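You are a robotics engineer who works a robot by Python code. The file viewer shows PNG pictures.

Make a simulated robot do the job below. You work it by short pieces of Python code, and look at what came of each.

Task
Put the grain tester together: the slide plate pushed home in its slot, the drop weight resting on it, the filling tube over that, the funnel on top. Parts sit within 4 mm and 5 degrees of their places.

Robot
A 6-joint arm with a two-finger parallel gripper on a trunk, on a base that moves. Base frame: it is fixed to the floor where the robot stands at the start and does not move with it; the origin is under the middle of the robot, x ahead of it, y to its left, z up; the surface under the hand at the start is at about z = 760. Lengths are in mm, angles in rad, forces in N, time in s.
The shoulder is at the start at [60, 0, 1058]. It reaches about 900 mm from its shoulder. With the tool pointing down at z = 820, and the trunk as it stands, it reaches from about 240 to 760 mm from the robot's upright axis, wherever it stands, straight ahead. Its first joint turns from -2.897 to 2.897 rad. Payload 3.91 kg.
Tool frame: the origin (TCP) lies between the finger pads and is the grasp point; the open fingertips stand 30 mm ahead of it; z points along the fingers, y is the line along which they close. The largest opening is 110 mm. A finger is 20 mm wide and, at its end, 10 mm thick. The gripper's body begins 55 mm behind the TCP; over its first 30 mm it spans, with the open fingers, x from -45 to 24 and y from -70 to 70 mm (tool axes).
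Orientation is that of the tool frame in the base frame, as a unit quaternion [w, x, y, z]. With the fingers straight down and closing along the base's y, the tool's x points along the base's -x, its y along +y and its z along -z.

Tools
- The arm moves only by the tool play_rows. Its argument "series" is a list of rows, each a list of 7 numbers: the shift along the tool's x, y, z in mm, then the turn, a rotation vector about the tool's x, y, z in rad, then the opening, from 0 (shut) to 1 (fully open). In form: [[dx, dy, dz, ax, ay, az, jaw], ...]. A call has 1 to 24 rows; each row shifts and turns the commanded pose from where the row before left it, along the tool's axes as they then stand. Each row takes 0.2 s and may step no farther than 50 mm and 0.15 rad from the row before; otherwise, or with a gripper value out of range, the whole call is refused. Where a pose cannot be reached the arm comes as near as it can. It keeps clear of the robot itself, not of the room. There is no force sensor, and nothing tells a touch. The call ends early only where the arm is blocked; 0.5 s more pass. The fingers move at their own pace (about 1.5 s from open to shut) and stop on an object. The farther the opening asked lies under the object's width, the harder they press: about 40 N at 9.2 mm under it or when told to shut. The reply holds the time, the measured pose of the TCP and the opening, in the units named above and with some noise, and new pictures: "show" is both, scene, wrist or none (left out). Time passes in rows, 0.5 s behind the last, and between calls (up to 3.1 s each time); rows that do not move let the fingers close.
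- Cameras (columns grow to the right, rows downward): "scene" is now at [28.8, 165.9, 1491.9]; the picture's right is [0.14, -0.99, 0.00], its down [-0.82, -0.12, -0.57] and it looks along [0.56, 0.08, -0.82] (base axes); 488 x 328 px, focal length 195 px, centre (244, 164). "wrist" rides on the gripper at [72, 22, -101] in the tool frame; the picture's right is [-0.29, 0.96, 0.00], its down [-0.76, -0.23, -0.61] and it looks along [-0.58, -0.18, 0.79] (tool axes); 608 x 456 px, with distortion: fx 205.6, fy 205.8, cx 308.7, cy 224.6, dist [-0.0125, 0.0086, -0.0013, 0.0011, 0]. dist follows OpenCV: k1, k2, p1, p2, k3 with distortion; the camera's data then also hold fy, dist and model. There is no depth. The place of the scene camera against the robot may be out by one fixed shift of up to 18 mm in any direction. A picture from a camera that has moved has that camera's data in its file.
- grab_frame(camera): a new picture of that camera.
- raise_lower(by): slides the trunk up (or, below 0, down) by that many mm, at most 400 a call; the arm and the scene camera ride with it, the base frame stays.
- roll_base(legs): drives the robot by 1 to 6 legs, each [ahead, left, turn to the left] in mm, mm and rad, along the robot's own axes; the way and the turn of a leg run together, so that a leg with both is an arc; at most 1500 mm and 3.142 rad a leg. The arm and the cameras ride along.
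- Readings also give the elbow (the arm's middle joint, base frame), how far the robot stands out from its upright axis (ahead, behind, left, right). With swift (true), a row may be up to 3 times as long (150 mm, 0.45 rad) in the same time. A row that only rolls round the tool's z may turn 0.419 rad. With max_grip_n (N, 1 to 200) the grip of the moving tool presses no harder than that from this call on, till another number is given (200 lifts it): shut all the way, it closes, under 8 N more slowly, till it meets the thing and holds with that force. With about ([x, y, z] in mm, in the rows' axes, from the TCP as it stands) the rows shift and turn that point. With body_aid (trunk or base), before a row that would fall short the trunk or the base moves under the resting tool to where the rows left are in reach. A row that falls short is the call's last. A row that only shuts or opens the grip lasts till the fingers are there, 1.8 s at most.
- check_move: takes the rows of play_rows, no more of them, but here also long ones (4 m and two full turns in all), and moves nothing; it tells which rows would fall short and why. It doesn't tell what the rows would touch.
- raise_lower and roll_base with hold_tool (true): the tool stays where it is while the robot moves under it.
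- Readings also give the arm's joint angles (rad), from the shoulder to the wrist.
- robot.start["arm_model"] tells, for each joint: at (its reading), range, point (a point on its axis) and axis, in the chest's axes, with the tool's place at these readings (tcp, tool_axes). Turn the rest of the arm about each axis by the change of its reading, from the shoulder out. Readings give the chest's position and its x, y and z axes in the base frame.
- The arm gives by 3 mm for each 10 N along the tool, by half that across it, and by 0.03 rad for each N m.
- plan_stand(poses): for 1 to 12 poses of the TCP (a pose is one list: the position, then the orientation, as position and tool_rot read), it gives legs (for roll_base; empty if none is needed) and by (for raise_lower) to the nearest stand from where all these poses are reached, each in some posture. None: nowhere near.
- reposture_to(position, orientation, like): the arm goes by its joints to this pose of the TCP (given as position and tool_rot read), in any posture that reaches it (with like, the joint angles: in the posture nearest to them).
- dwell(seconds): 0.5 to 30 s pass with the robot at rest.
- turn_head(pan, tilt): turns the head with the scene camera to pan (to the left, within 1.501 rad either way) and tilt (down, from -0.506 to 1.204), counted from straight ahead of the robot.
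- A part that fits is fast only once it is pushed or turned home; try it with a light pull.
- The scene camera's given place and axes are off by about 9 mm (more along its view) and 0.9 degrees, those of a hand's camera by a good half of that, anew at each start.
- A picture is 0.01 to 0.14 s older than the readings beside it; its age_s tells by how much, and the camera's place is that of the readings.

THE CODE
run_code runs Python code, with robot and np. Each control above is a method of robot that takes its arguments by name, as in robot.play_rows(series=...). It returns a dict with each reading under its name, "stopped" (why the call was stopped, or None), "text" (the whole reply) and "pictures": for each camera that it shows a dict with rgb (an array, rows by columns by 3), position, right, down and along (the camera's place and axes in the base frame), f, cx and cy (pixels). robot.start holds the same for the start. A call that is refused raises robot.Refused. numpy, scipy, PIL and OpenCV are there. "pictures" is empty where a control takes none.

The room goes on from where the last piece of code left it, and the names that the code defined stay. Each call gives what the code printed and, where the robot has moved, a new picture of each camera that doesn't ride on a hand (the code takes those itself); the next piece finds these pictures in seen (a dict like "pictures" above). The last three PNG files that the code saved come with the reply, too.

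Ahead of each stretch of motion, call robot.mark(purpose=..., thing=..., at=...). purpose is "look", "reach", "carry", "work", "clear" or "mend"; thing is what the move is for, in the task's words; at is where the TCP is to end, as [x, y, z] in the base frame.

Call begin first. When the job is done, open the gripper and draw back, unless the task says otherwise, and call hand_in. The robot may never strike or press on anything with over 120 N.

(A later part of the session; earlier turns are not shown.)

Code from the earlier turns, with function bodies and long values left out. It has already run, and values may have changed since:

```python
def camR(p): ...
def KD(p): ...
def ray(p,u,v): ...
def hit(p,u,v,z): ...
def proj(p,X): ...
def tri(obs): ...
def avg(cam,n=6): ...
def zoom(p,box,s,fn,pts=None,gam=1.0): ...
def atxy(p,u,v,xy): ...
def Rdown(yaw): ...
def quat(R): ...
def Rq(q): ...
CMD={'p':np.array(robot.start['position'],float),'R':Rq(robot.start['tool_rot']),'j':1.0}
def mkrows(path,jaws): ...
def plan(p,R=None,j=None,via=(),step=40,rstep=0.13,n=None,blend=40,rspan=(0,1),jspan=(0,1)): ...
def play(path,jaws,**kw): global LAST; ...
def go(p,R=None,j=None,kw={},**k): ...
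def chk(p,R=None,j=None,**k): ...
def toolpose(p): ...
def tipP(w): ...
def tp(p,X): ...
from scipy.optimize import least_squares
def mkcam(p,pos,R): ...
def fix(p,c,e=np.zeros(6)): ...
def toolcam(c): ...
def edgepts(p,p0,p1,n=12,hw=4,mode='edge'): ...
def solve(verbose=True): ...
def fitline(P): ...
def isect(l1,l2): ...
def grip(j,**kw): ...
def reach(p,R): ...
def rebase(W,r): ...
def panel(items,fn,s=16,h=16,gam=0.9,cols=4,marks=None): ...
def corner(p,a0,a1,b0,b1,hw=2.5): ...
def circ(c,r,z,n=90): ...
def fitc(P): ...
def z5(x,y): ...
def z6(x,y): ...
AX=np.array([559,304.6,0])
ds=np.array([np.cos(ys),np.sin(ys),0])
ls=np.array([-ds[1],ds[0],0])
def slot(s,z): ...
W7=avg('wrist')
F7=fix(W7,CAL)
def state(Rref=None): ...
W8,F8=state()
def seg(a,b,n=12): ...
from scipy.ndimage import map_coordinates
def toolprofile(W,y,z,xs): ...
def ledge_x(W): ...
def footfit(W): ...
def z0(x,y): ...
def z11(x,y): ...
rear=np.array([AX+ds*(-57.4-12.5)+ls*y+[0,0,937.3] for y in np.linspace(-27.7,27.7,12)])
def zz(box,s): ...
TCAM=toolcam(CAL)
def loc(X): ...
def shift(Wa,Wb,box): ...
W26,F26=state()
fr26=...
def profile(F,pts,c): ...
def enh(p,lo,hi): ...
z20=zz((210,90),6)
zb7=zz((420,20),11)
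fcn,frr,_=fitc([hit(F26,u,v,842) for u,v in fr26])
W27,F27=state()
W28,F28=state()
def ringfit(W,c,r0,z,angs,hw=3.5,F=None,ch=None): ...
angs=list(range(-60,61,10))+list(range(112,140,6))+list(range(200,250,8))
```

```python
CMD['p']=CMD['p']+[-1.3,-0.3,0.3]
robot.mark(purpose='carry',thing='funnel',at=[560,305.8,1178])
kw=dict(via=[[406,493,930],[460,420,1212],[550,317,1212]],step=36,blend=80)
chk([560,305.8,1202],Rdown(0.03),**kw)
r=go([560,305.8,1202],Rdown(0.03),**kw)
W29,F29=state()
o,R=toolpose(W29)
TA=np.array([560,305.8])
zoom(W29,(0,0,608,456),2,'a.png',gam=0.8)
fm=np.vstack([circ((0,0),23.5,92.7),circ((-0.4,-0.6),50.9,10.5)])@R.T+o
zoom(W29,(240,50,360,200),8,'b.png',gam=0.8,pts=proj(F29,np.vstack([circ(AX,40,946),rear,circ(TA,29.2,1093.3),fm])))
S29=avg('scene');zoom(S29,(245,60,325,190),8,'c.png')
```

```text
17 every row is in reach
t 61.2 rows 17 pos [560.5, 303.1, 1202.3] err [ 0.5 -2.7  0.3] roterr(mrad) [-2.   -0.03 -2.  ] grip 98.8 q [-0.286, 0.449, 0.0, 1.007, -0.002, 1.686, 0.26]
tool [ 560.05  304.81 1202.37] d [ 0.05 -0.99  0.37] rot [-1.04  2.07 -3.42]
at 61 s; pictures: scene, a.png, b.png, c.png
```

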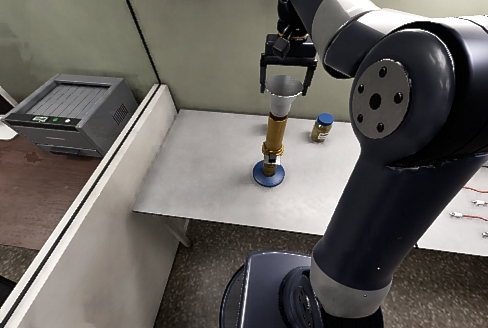

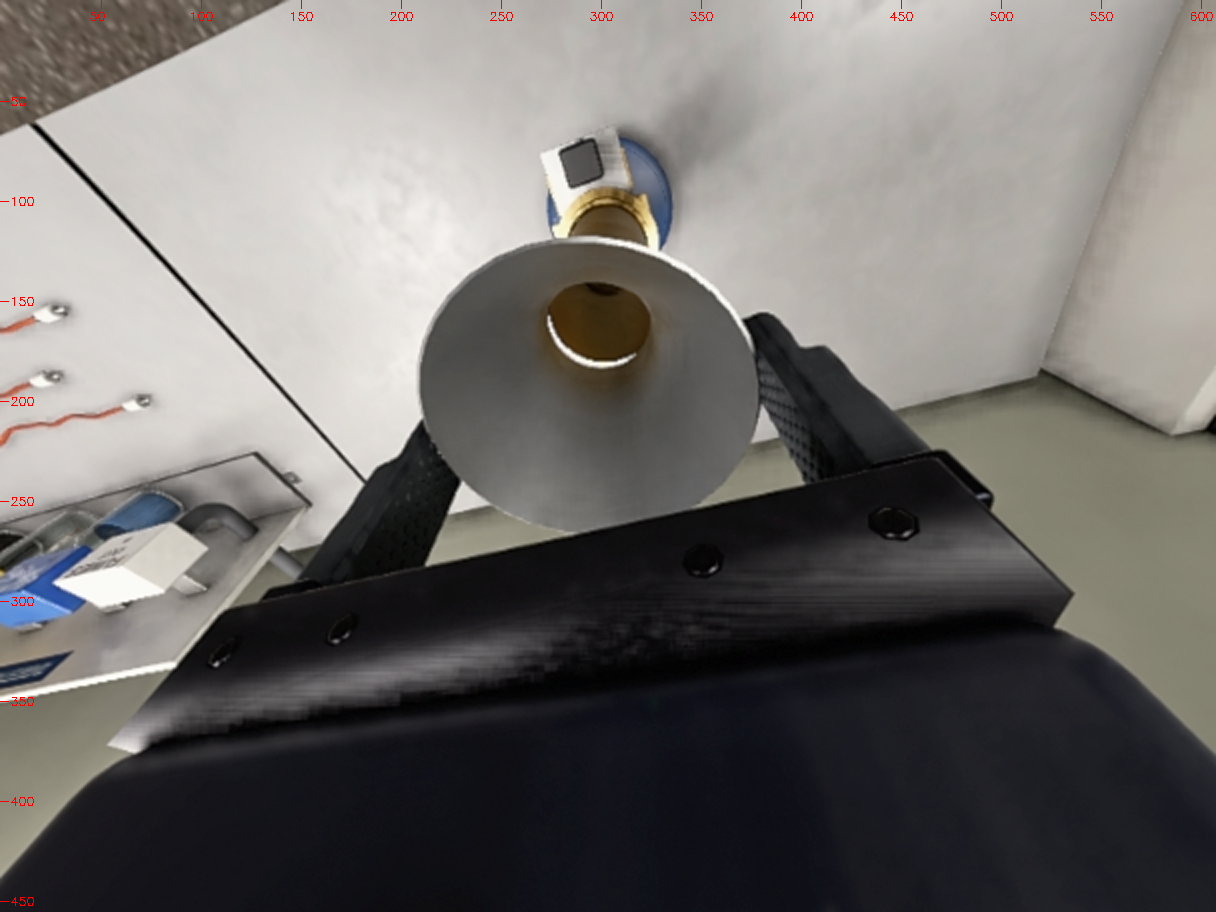

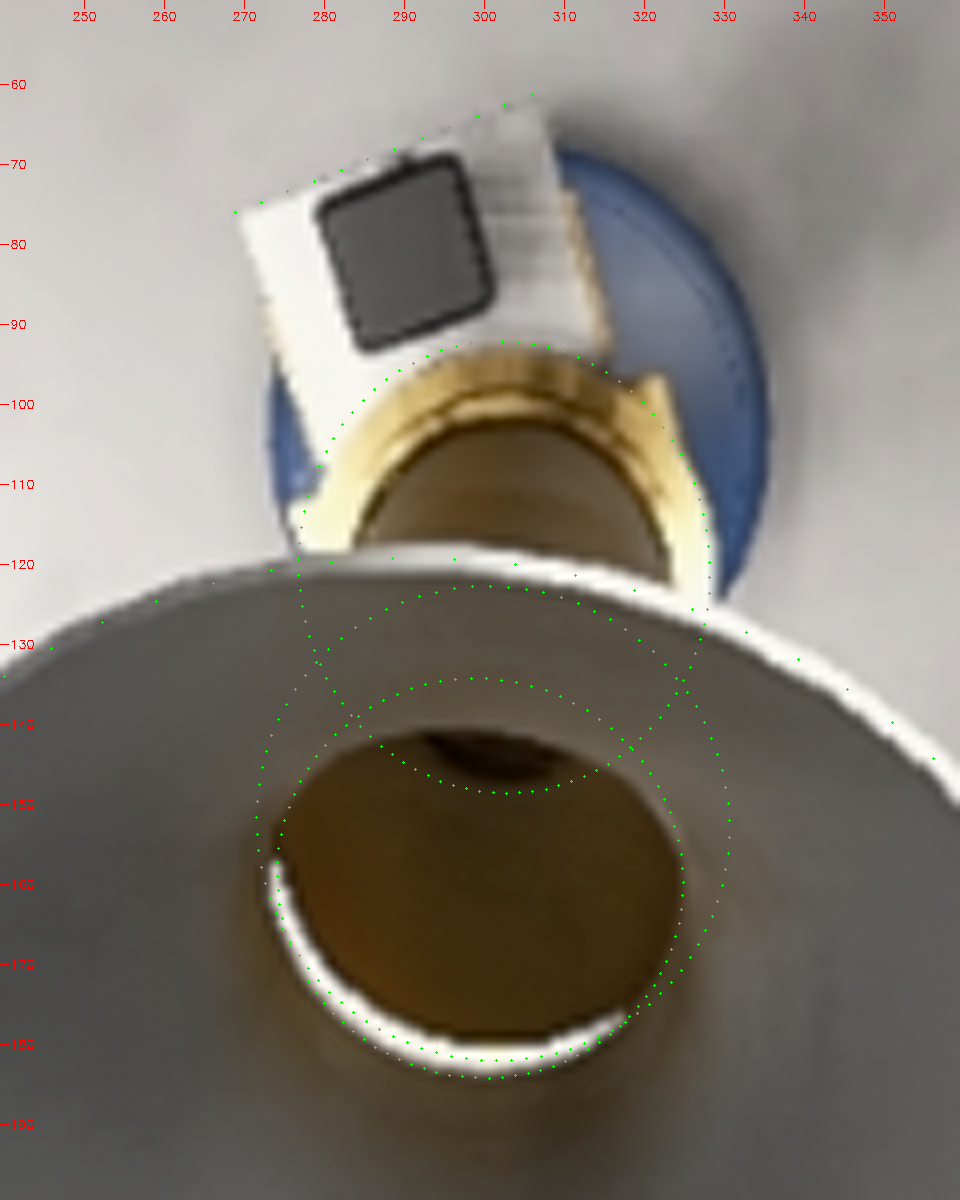

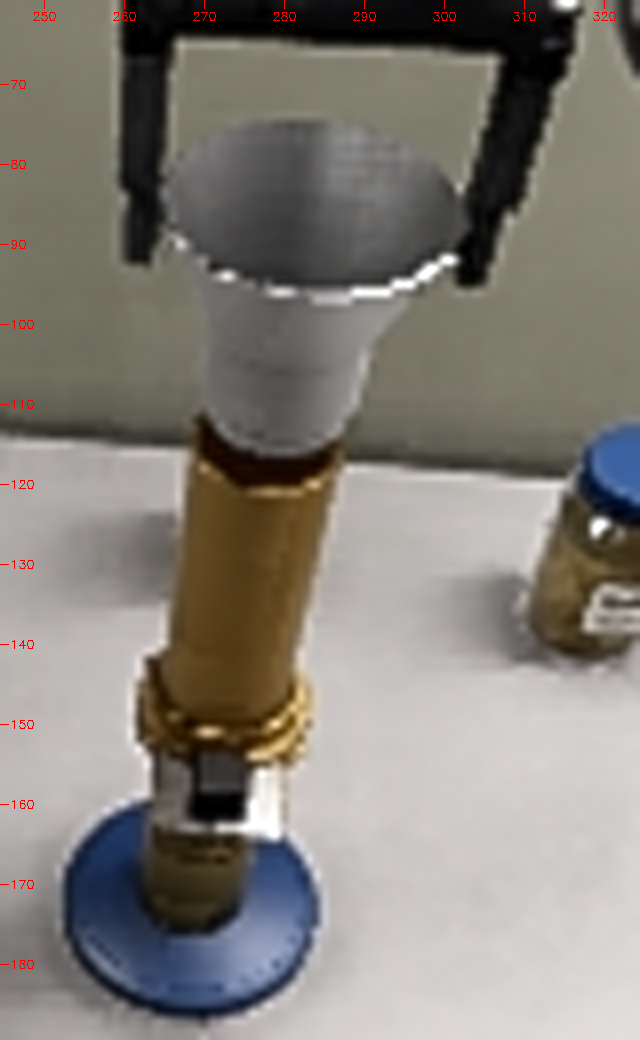

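```python
z29=zz((240,50),8)
ti=[z29(*a) for a in[(283,862),(295,920),(330,975),(385,1020),(450,1042),(520,1045),(580,1032),(622,1013)]]
th=[z29(*a) for a in[(270,865),(283,935),(320,995),(380,1048),(450,1072),(520,1073),(590,1050),(630,1020),(665,965),(683,900),(675,840)]]
tu=[z29(*a) for a in[(285,810),(320,765),(390,737),(460,730),(540,738),(610,765),(660,810)]]
def fitc_r(P,r0):
    P=np.array(P)[:,:2]; s=least_squares(lambda c:np.linalg.norm(P-c,axis=1)-r0,fitc(P)[0]); return s.x,np.std(s.fun)
P=[hit(F29,u,v,1093.3) for u,v in ti]; print('tube',fitc(P),fitc_r(P,26.3))
zb_=o[2]-92.7
P2_=[hit(F29,u,v,zb_) for u,v in th]; print('throat',fitc(P2_),'nominal',o+R@np.array([-0.4,-0.6,92.7]))
print('rim',fitc(ringfit(W29,(0,0),50.5,10.5,angs)),shift(W28,W29,(330,125,375,175)),shift(W28,W29,(205,130,250,185)))
a,b=loc(hit(F29,*z29(288,508),939)),loc(hit(F29,*z29(668,374),939)); cc=(a+b)/2+[25.2,0]; print('collar',AX+ds*cc[0]+ls*cc[1])
zoom(enh(W28,10,70),(265,130,335,200),10,'a.png',pts=np.array(th+tu))
```

```text
tube (array([560.79, 305.67]), np.float64(26.79748240796038), np.float64(0.32734654102538085)) (array([561.26, 305.28]), np.float64(0.3545517463084443))
throat (array([559.5 , 304.67]), np.float64(23.725163414571963), np.float64(0.30755621150881857)) nominal [ 560.28  304.13 1109.66]
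rim (array([-0.34, -0.39]), np.float64(50.985379669762615), np.float64(0.742501798967954)) [-0.52 -0.87] [0.27 0.36]
collar [560.41 306.22   0.  ]
at 61 s; pictures: a.png
```

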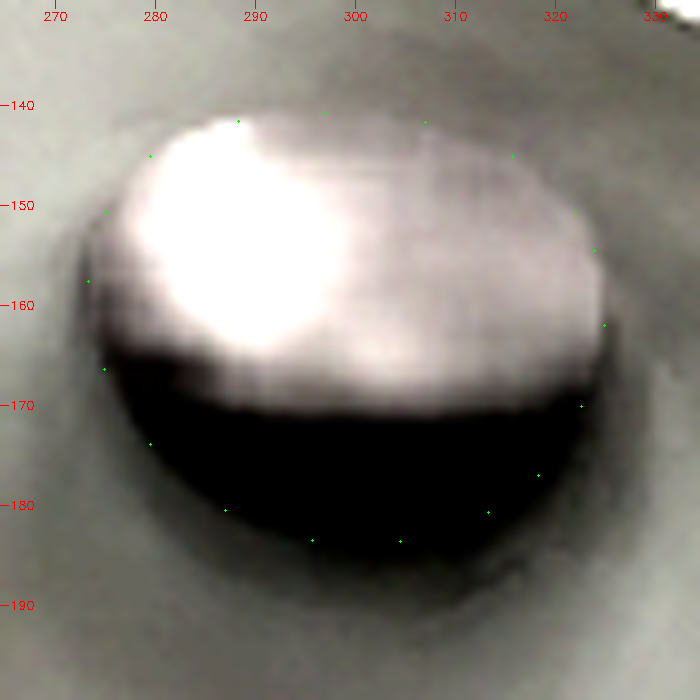

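```python
tgt=CMD['p']+[0.8,1.3,0]; tgt[2]=1178.5
robot.mark(purpose='carry',thing='funnel',at=list(tgt))
r=go(tgt,via=[[tgt[0],tgt[1],1196]],step=4.5,blend=3)
W30,F30=state()
o,R=toolpose(W30)
fm=np.vstack([circ((0.3,-0.1),23.7,92.7),circ((-0.4,-0.6),50.9,10.5)])@R.T+o
print('rim',fitc(ringfit(W30,(0,0),50.5,10.5,angs)),shift(W29,W30,(330,125,375,175)),shift(W29,W30,(205,130,250,185)),shift(W29,W30,(280,135,320,145)))
zoom(W30,(240,50,360,200),8,'b.png',gam=0.8,pts=proj(F30,np.vstack([circ(AX,40,946),rear,fm])))
S30=avg('scene');zoom(S30,(250,70,315,135),14,'c.png')
```

```text
t 63.2 rows 8 pos [560.4, 305.3, 1179.2] err [-0.4 -1.8  0.7] roterr(mrad) [-4.   -0.06 -2.  ] grip 98.8 q [-0.29, 0.454, 0.0, 1.07, -0.002, 1.618, 0.262]
tool [ 560.41  305.75 1178.3 ] d [-0.39 -1.35 -0.2 ] rot [-1.37 -2.32 -2.5 ]
rim (array([-0.35, -0.46]), np.float64(50.8904980862441), np.float64(0.6222789280926042)) [0.03 0.05] [-0.07  0.07] [-0.19 -0.  ]
at 63 s; pictures: scene, b.png, c.png
```

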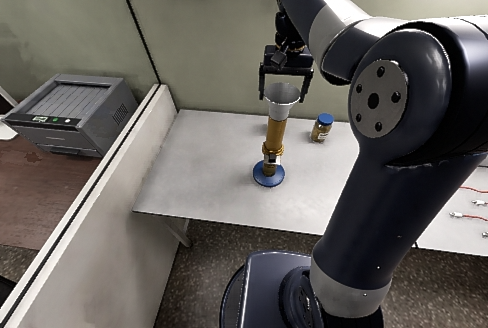

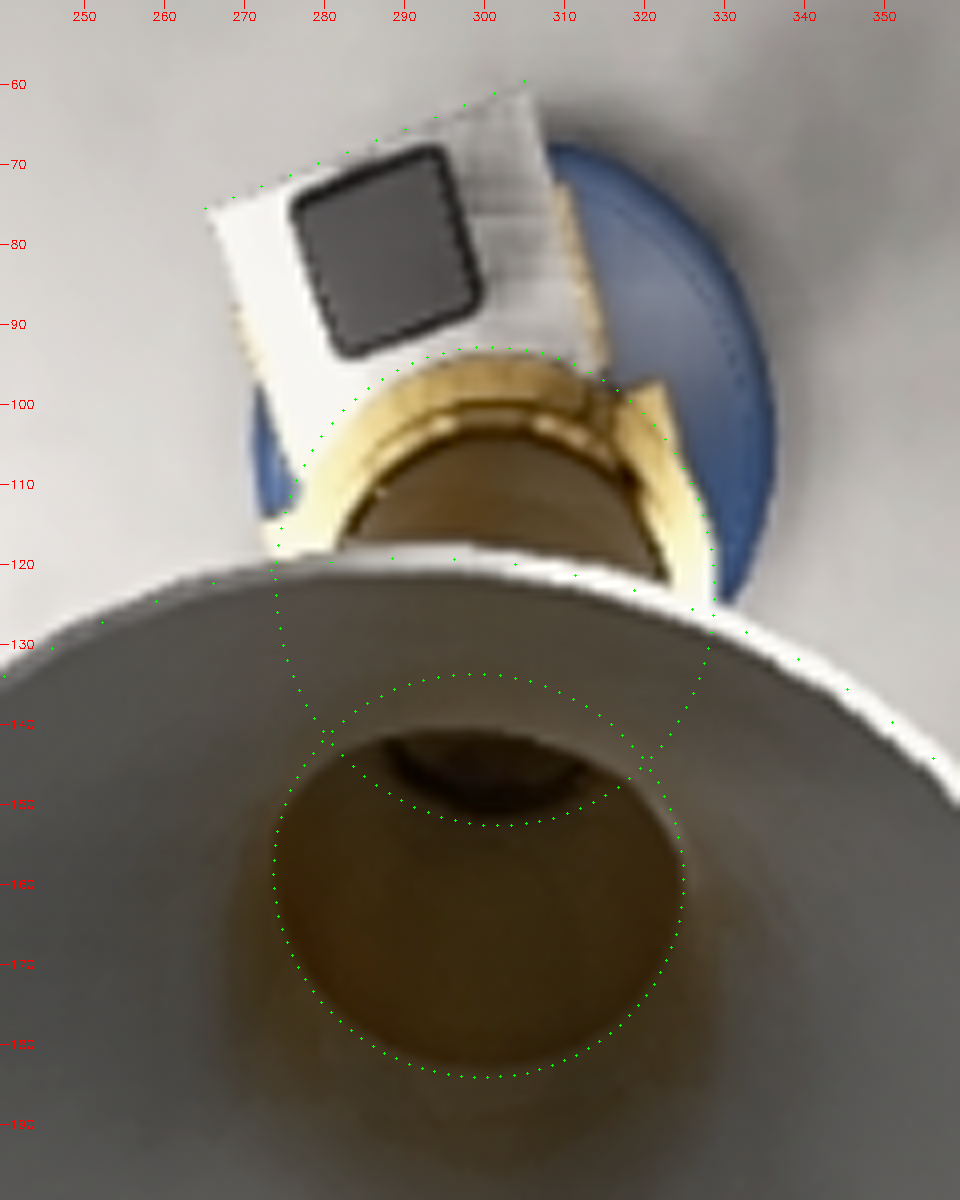

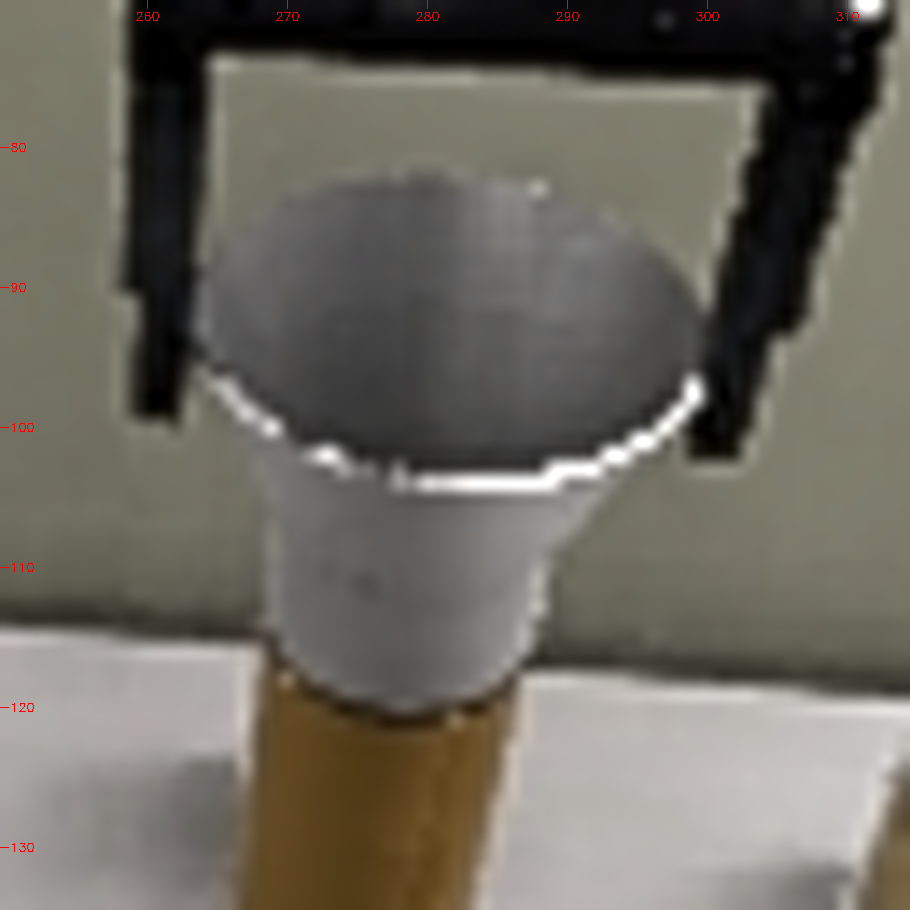

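```python
tgt=CMD['p']-[0,0,4.5]
robot.mark(purpose='carry',thing='funnel',at=list(tgt))
r=go(tgt,n=3)
W31,F31=state()
print(shift(W30,W31,(330,125,375,175)),shift(W30,W31,(205,130,250,185)),shift(W30,W31,(280,135,320,145)))
S31=avg('scene');zoom(S31,(250,70,315,135),14,'c.png')
print('scene shift hand',shift(S30,S31,(256,55,312,78)),'funnel rim',shift(S30,S31,(268,96,296,108)))
print('px per mm down',proj(S31,[[510,306,1167]])-proj(S31,[[510,306,1168]]))
```

```text
t 64.3 rows 3 pos [561.7, 306.2, 1175.8] err [ 0.9 -0.9  1.8] roterr(mrad) [-6.   -0.09 -2.  ] grip 98.8 q [-0.291, 0.456, 0.0, 1.08, -0.005, 1.607, 0.265]
tool [ 560.41  306.42 1173.45] d [-0.39 -0.68 -0.55] rot [-5.38 -0.67 -4.29]
[-0.01  0.03] [-0.02  0.04] [ 0.03 -0.11]
scene shift hand [-0.72  1.86] funnel rim [-0.14  1.14]
px per mm down [[-0.06  0.32]]
at 64 s; pictures: scene, c.png
```

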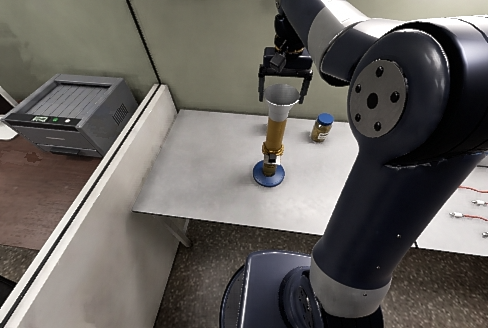

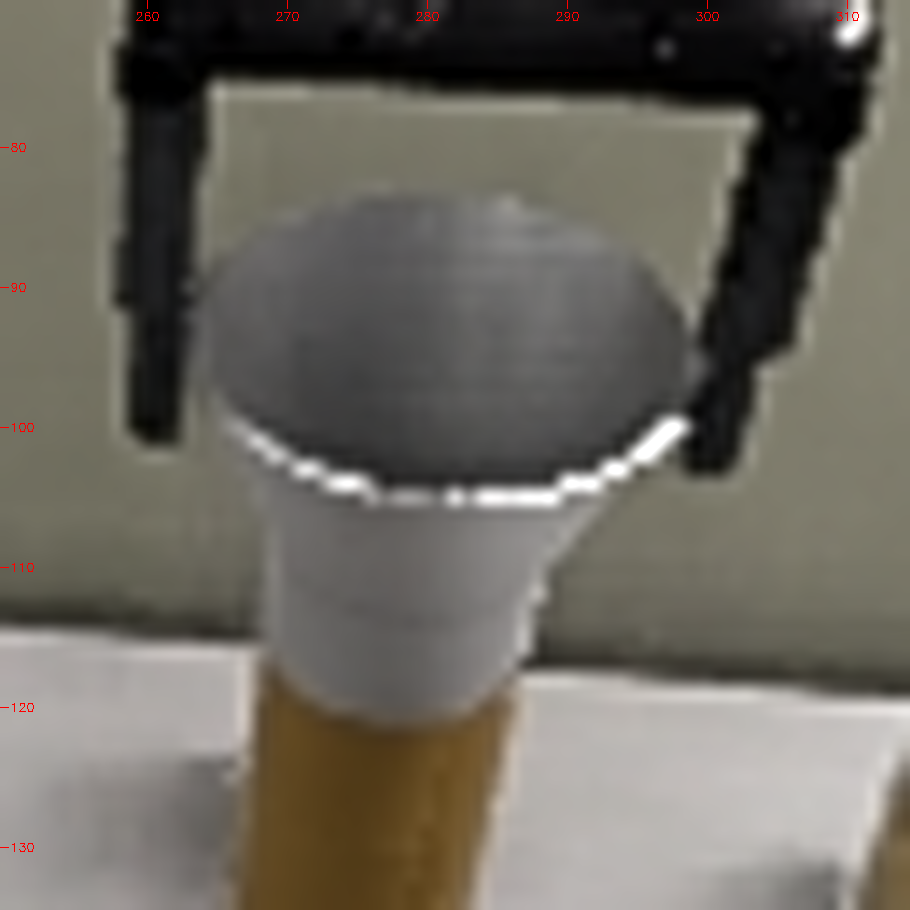

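```python
tgt=CMD['p']-[0,0,2.5]
robot.mark(purpose='carry',thing='funnel',at=list(tgt))
r=go(tgt,n=2)
W32,F32=state()
print(shift(W31,W32,(330,125,375,175)),shift(W31,W32,(205,130,250,185)),shift(W31,W32,(280,135,320,145)))
S32=avg('scene');zoom(S32,(250,70,315,135),14,'c.png')
print('scene shift hand',shift(S31,S32,(256,55,312,79)),'funnel rim',shift(S31,S32,(268,97,296,109)))
```

```text
t 64.7 rows 2 pos [561.7, 305.9, 1175.8] err [ 0.9 -1.2  4.3] roterr(mrad) [-6.   -0.09 -2.  ] grip 98.8 q [-0.291, 0.456, 0.0, 1.08, -0.003, 1.606, 0.264]
tool [ 560.32  306.22 1173.44] d [-0.48 -0.88  1.94] rot [-4.37 -0.74 -4.28]
[-0.07 -0.07] [-0.05  0.07] [ 0.19 -0.04]
scene shift hand [0.17 0.  ] funnel rim [ 0.16 -0.03]
at 65 s; pictures: scene, c.png
```

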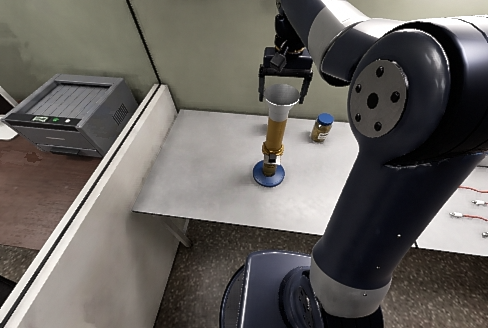

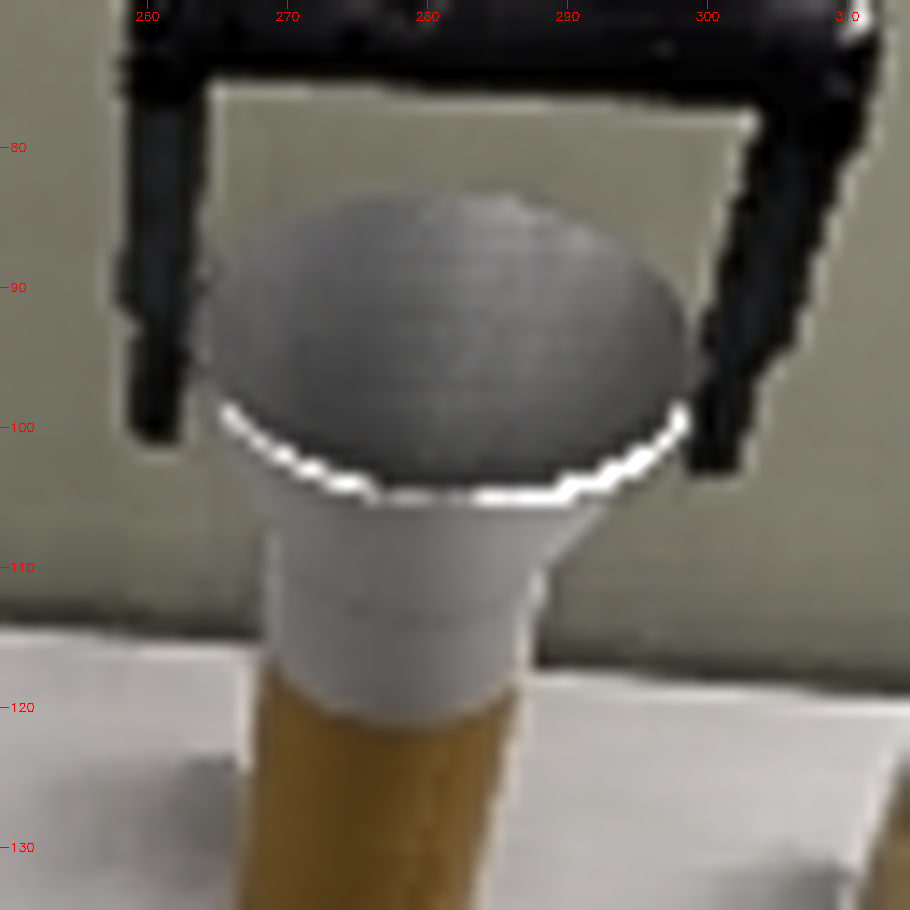

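```python
robot.mark(purpose='clear',thing='funnel',at=[490,220,1235])
pz=CMD['p']+[0,0,2.7]
r=play([(pz,CMD['R']),(pz,CMD['R'])],[0.0,1.0])
kw=dict(via=[[pz[0],pz[1],1238]],step=22,blend=28)
chk([490,215,1238],**kw)
r=go([490,215,1238],**kw)
W33,F33=state()
S33=avg('scene')
m=np.vstack([circ((560.4,305.8),50.8,1163.5),circ((560.4,305.8),29.2,1093.3),circ(AX,40,946),rear])
zoom(W33,(0,0,608,456),2,'a.png',gam=0.8)
zoom(W33,(320,70,500,250),6,'b.png',gam=0.8,pts=proj(F33,m))
zoom(S33,(235,70,345,195),8,'c.png')
```

```text
t 65.4 rows 2 pos [561.6, 306.2, 1176.2] err [ 0.8 -0.9  2. ] roterr(mrad) [ 1.97  2.03 -0.  ] grip 109.9 q [-0.288, 0.454, 0.0, 1.08, 0.003, 1.607, 0.262]
11 every row is in reach
t 68.7 rows 11 pos [489.5, 215.7, 1237.9] err [-0.5  0.7 -0.1] roterr(mrad) [ 1.97  2.03 -0.  ] grip 109.9 q [-0.112, 0.206, 0.0, 1.208, 0.003, 1.73, 0.084]
tool [ 489.53  215.96 1238.72] d [-0.47  0.96  0.72] rot [ 3.42  1.59 -2.1 ]
at 69 s; pictures: scene, a.png, b.png, c.png
```

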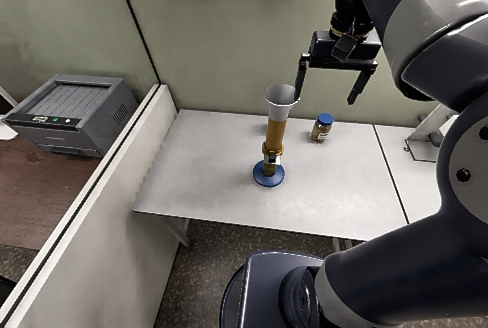

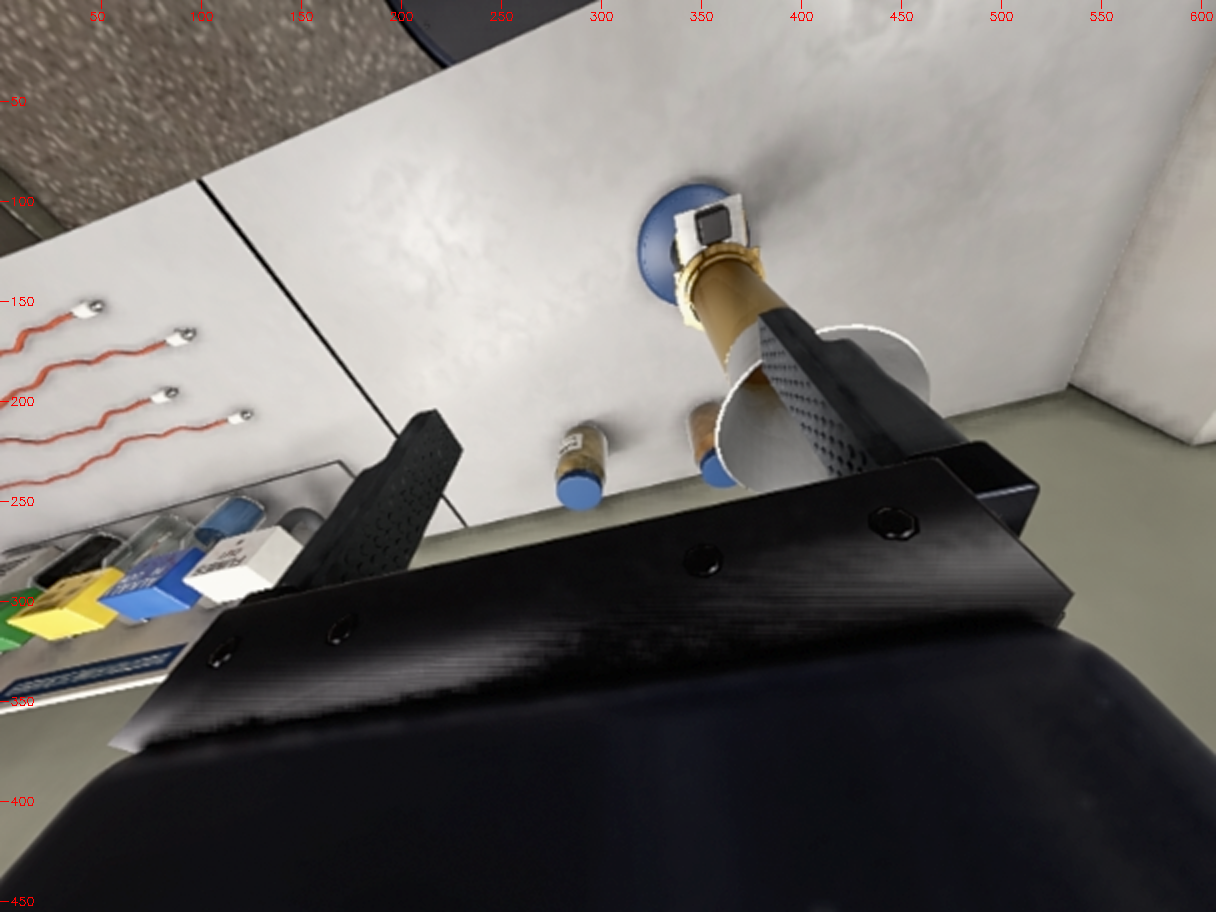

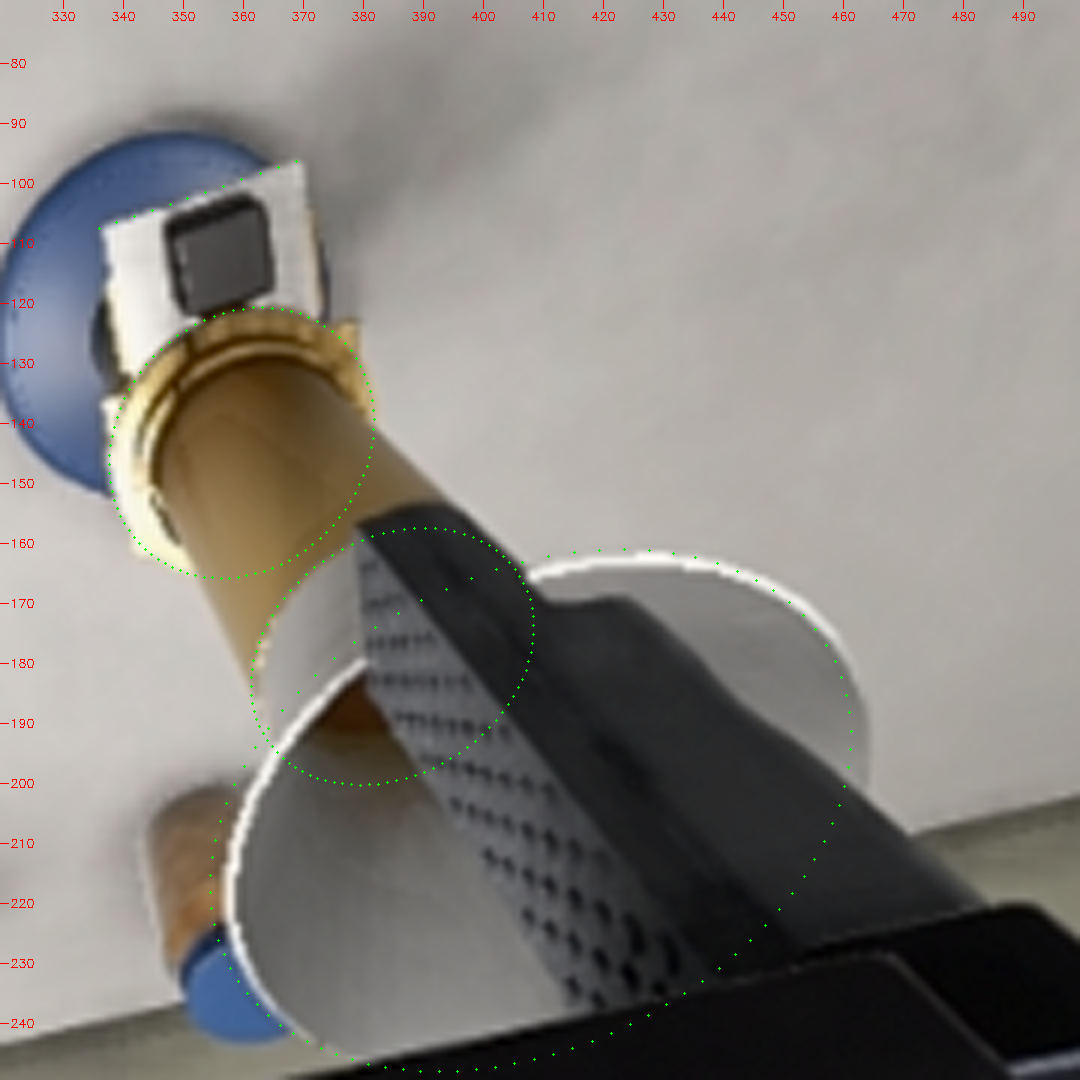

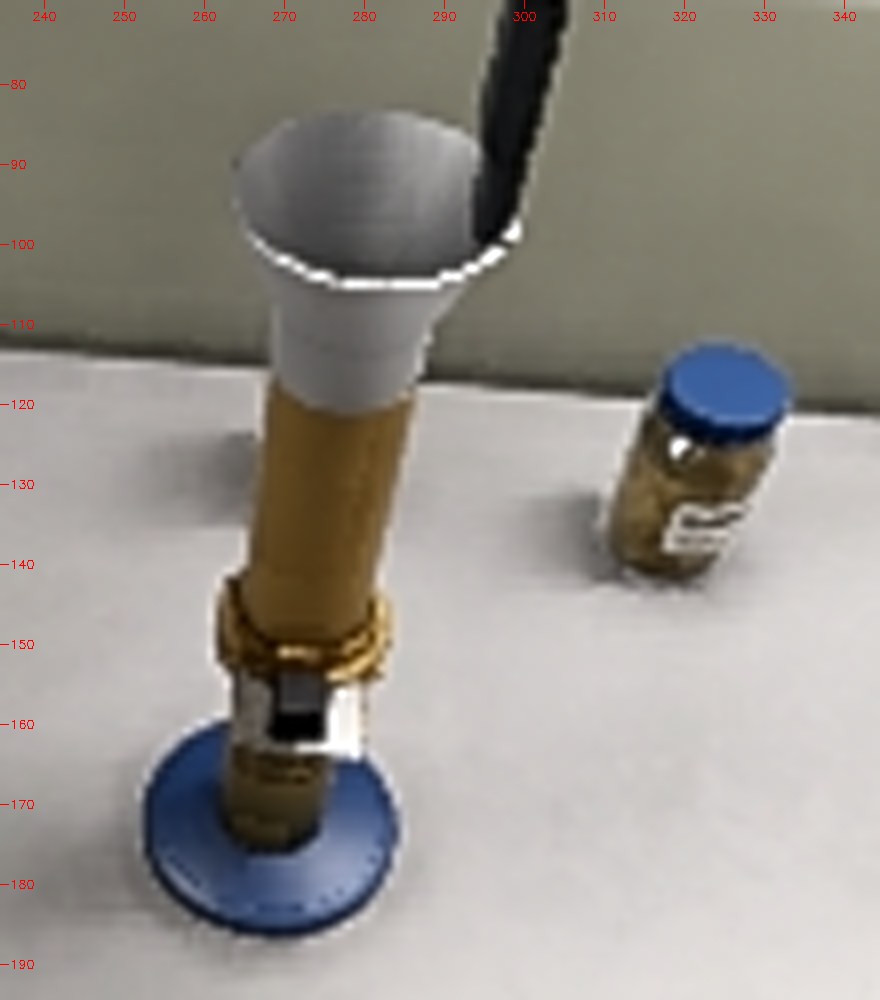

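```python
robot.mark(purpose='clear',thing='funnel',at=[465,135,1238])
r=go([465,135,1238],step=25)
W34,F34=state()
S34=avg('scene')
zoom(W34,(340,90,540,270),6,'b.png',gam=0.8,pts=proj(F34,m))
zoom(S34,(235,70,345,195),8,'c.png')
print('funnel shift since seated (px)',shift(S32,S34,(268,97,293,122)))
print('plate rear, local',[loc(hit(F33,*zz((320,70),6)(*a),937.2)) for a in[(101,229),(302,161)]])
for nm,W,F in(('33',W33,F33),('34',W34,F34)):
    g=W['rgb'].astype(float).mean(2); out=[]
    for t in np.radians(np.arange(130,300,6)):
        rr=np.arange(44,58,.1); P=np.c_[560.4+rr*np.cos(t),305.8+rr*np.sin(t),np.full(len(rr),1163.5)]
        uv=proj(F,P); pr=map_coordinates(g,[uv[:,1],uv[:,0]],order=1)
        if pr.max()>225: w=np.clip(pr-215,0,None)**2; out.append((w@P)/w.sum())
    print(nm,len(out),fitc_r(out,50.3))
```

```text
t 70.3 rows 6 pos [463.9, 132.8, 1238.0] err [-1.1 -2.2  0. ] roterr(mrad) [ 3.97  2.06 -0.  ] grip 109.9 q [0.11, 0.134, 0.0, 1.288, 0.003, 1.719, -0.138]
tool [ 463.82  133.58 1238.05] d [-1.18 -1.42  0.05] rot [ 5.27  0.5  -3.11]
funnel shift since seated (px) [ 0.06 -0.19]
plate rear, local [array([-69.52, -27.24]), array([-69.3 ,  29.13])]
33 9 (array([562.14, 308.62]), np.float64(0.22046908317401093))
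34 5 (array([563.76, 310.7 ]), np.float64(0.1422787879878452))
at 70 s; pictures: scene, b.png, c.png
```

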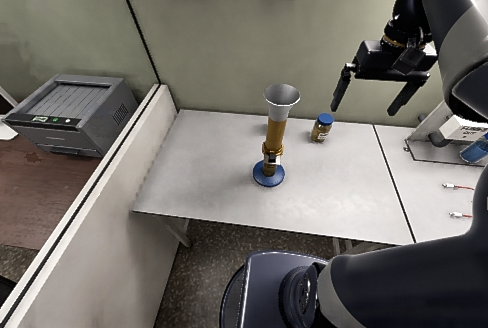

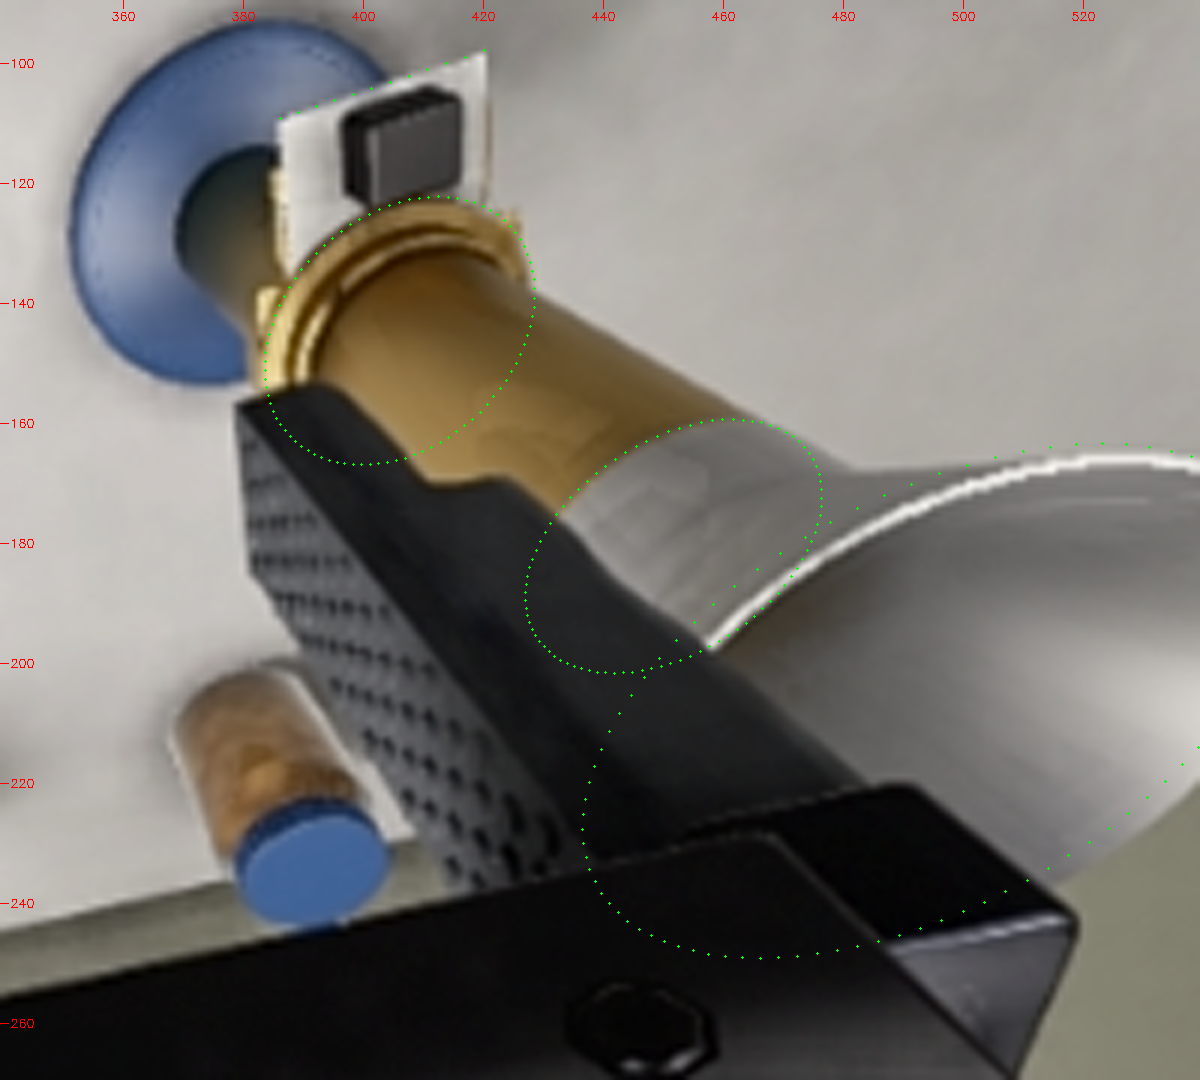

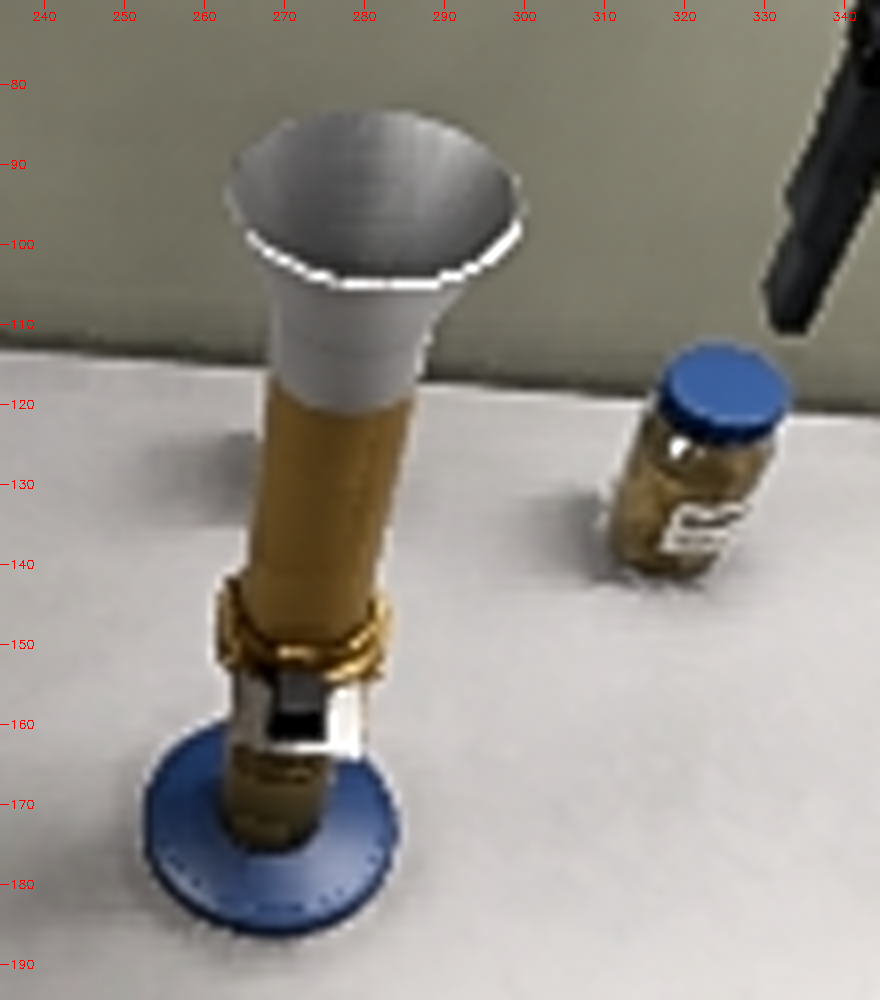

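```python
z33=zz((320,70),6); z34=zz((340,90),6)
p33=[z33(*a) for a in[(365,663),(300,725),(250,800),(229,890),(245,970),(290,1028),(530,575),(640,555),(740,570),(820,620),(868,720),(866,770)]]
p34=[z34(*a) for a in[(712,645),(800,570),(900,510),(1000,475),(1120,459),(1195,466),(1070,880),(1140,835),(1195,788)]]
def res(x):
    n=np.array([x[4],x[5],1]);n/=np.linalg.norm(n);out=[]
    for F,ps in((F33,p33),(F34,p34)):
        for u,v in ps:
            d=ray(F,u,v);o_=F['position'];X=o_+d*((x[:3]-o_)@n)/(d@n);out.append(np.linalg.norm(X-x[:3])-x[3])
    return np.r_[out,(x[3]-50)/1.]
s=least_squares(res,[560,306,1165,50,0,0]);print(s.x[:4],np.degrees(s.x[4:]),np.std(s.fun))
for F,z,a,b in((F34,z34,(258,291),(520,208)),(F33,z33,(102,399),(358,323))):
    cc=(loc(hit(F,*z(*a),939))+loc(hit(F,*z(*b),939)))/2+[25.2,0]; print('collar',AX+ds*cc[0]+ls*cc[1])
```

```text
[ 560.25  307.41 1167.34   49.91] [-0.61  0.36] 0.32303618106498416
collar [559.2  304.61   0.  ]
collar [559.59 306.02   0.  ]
at 70 s; pictures: none, as the robot has not moved
```

Request:
hand_in()

```text
Handed in.
```

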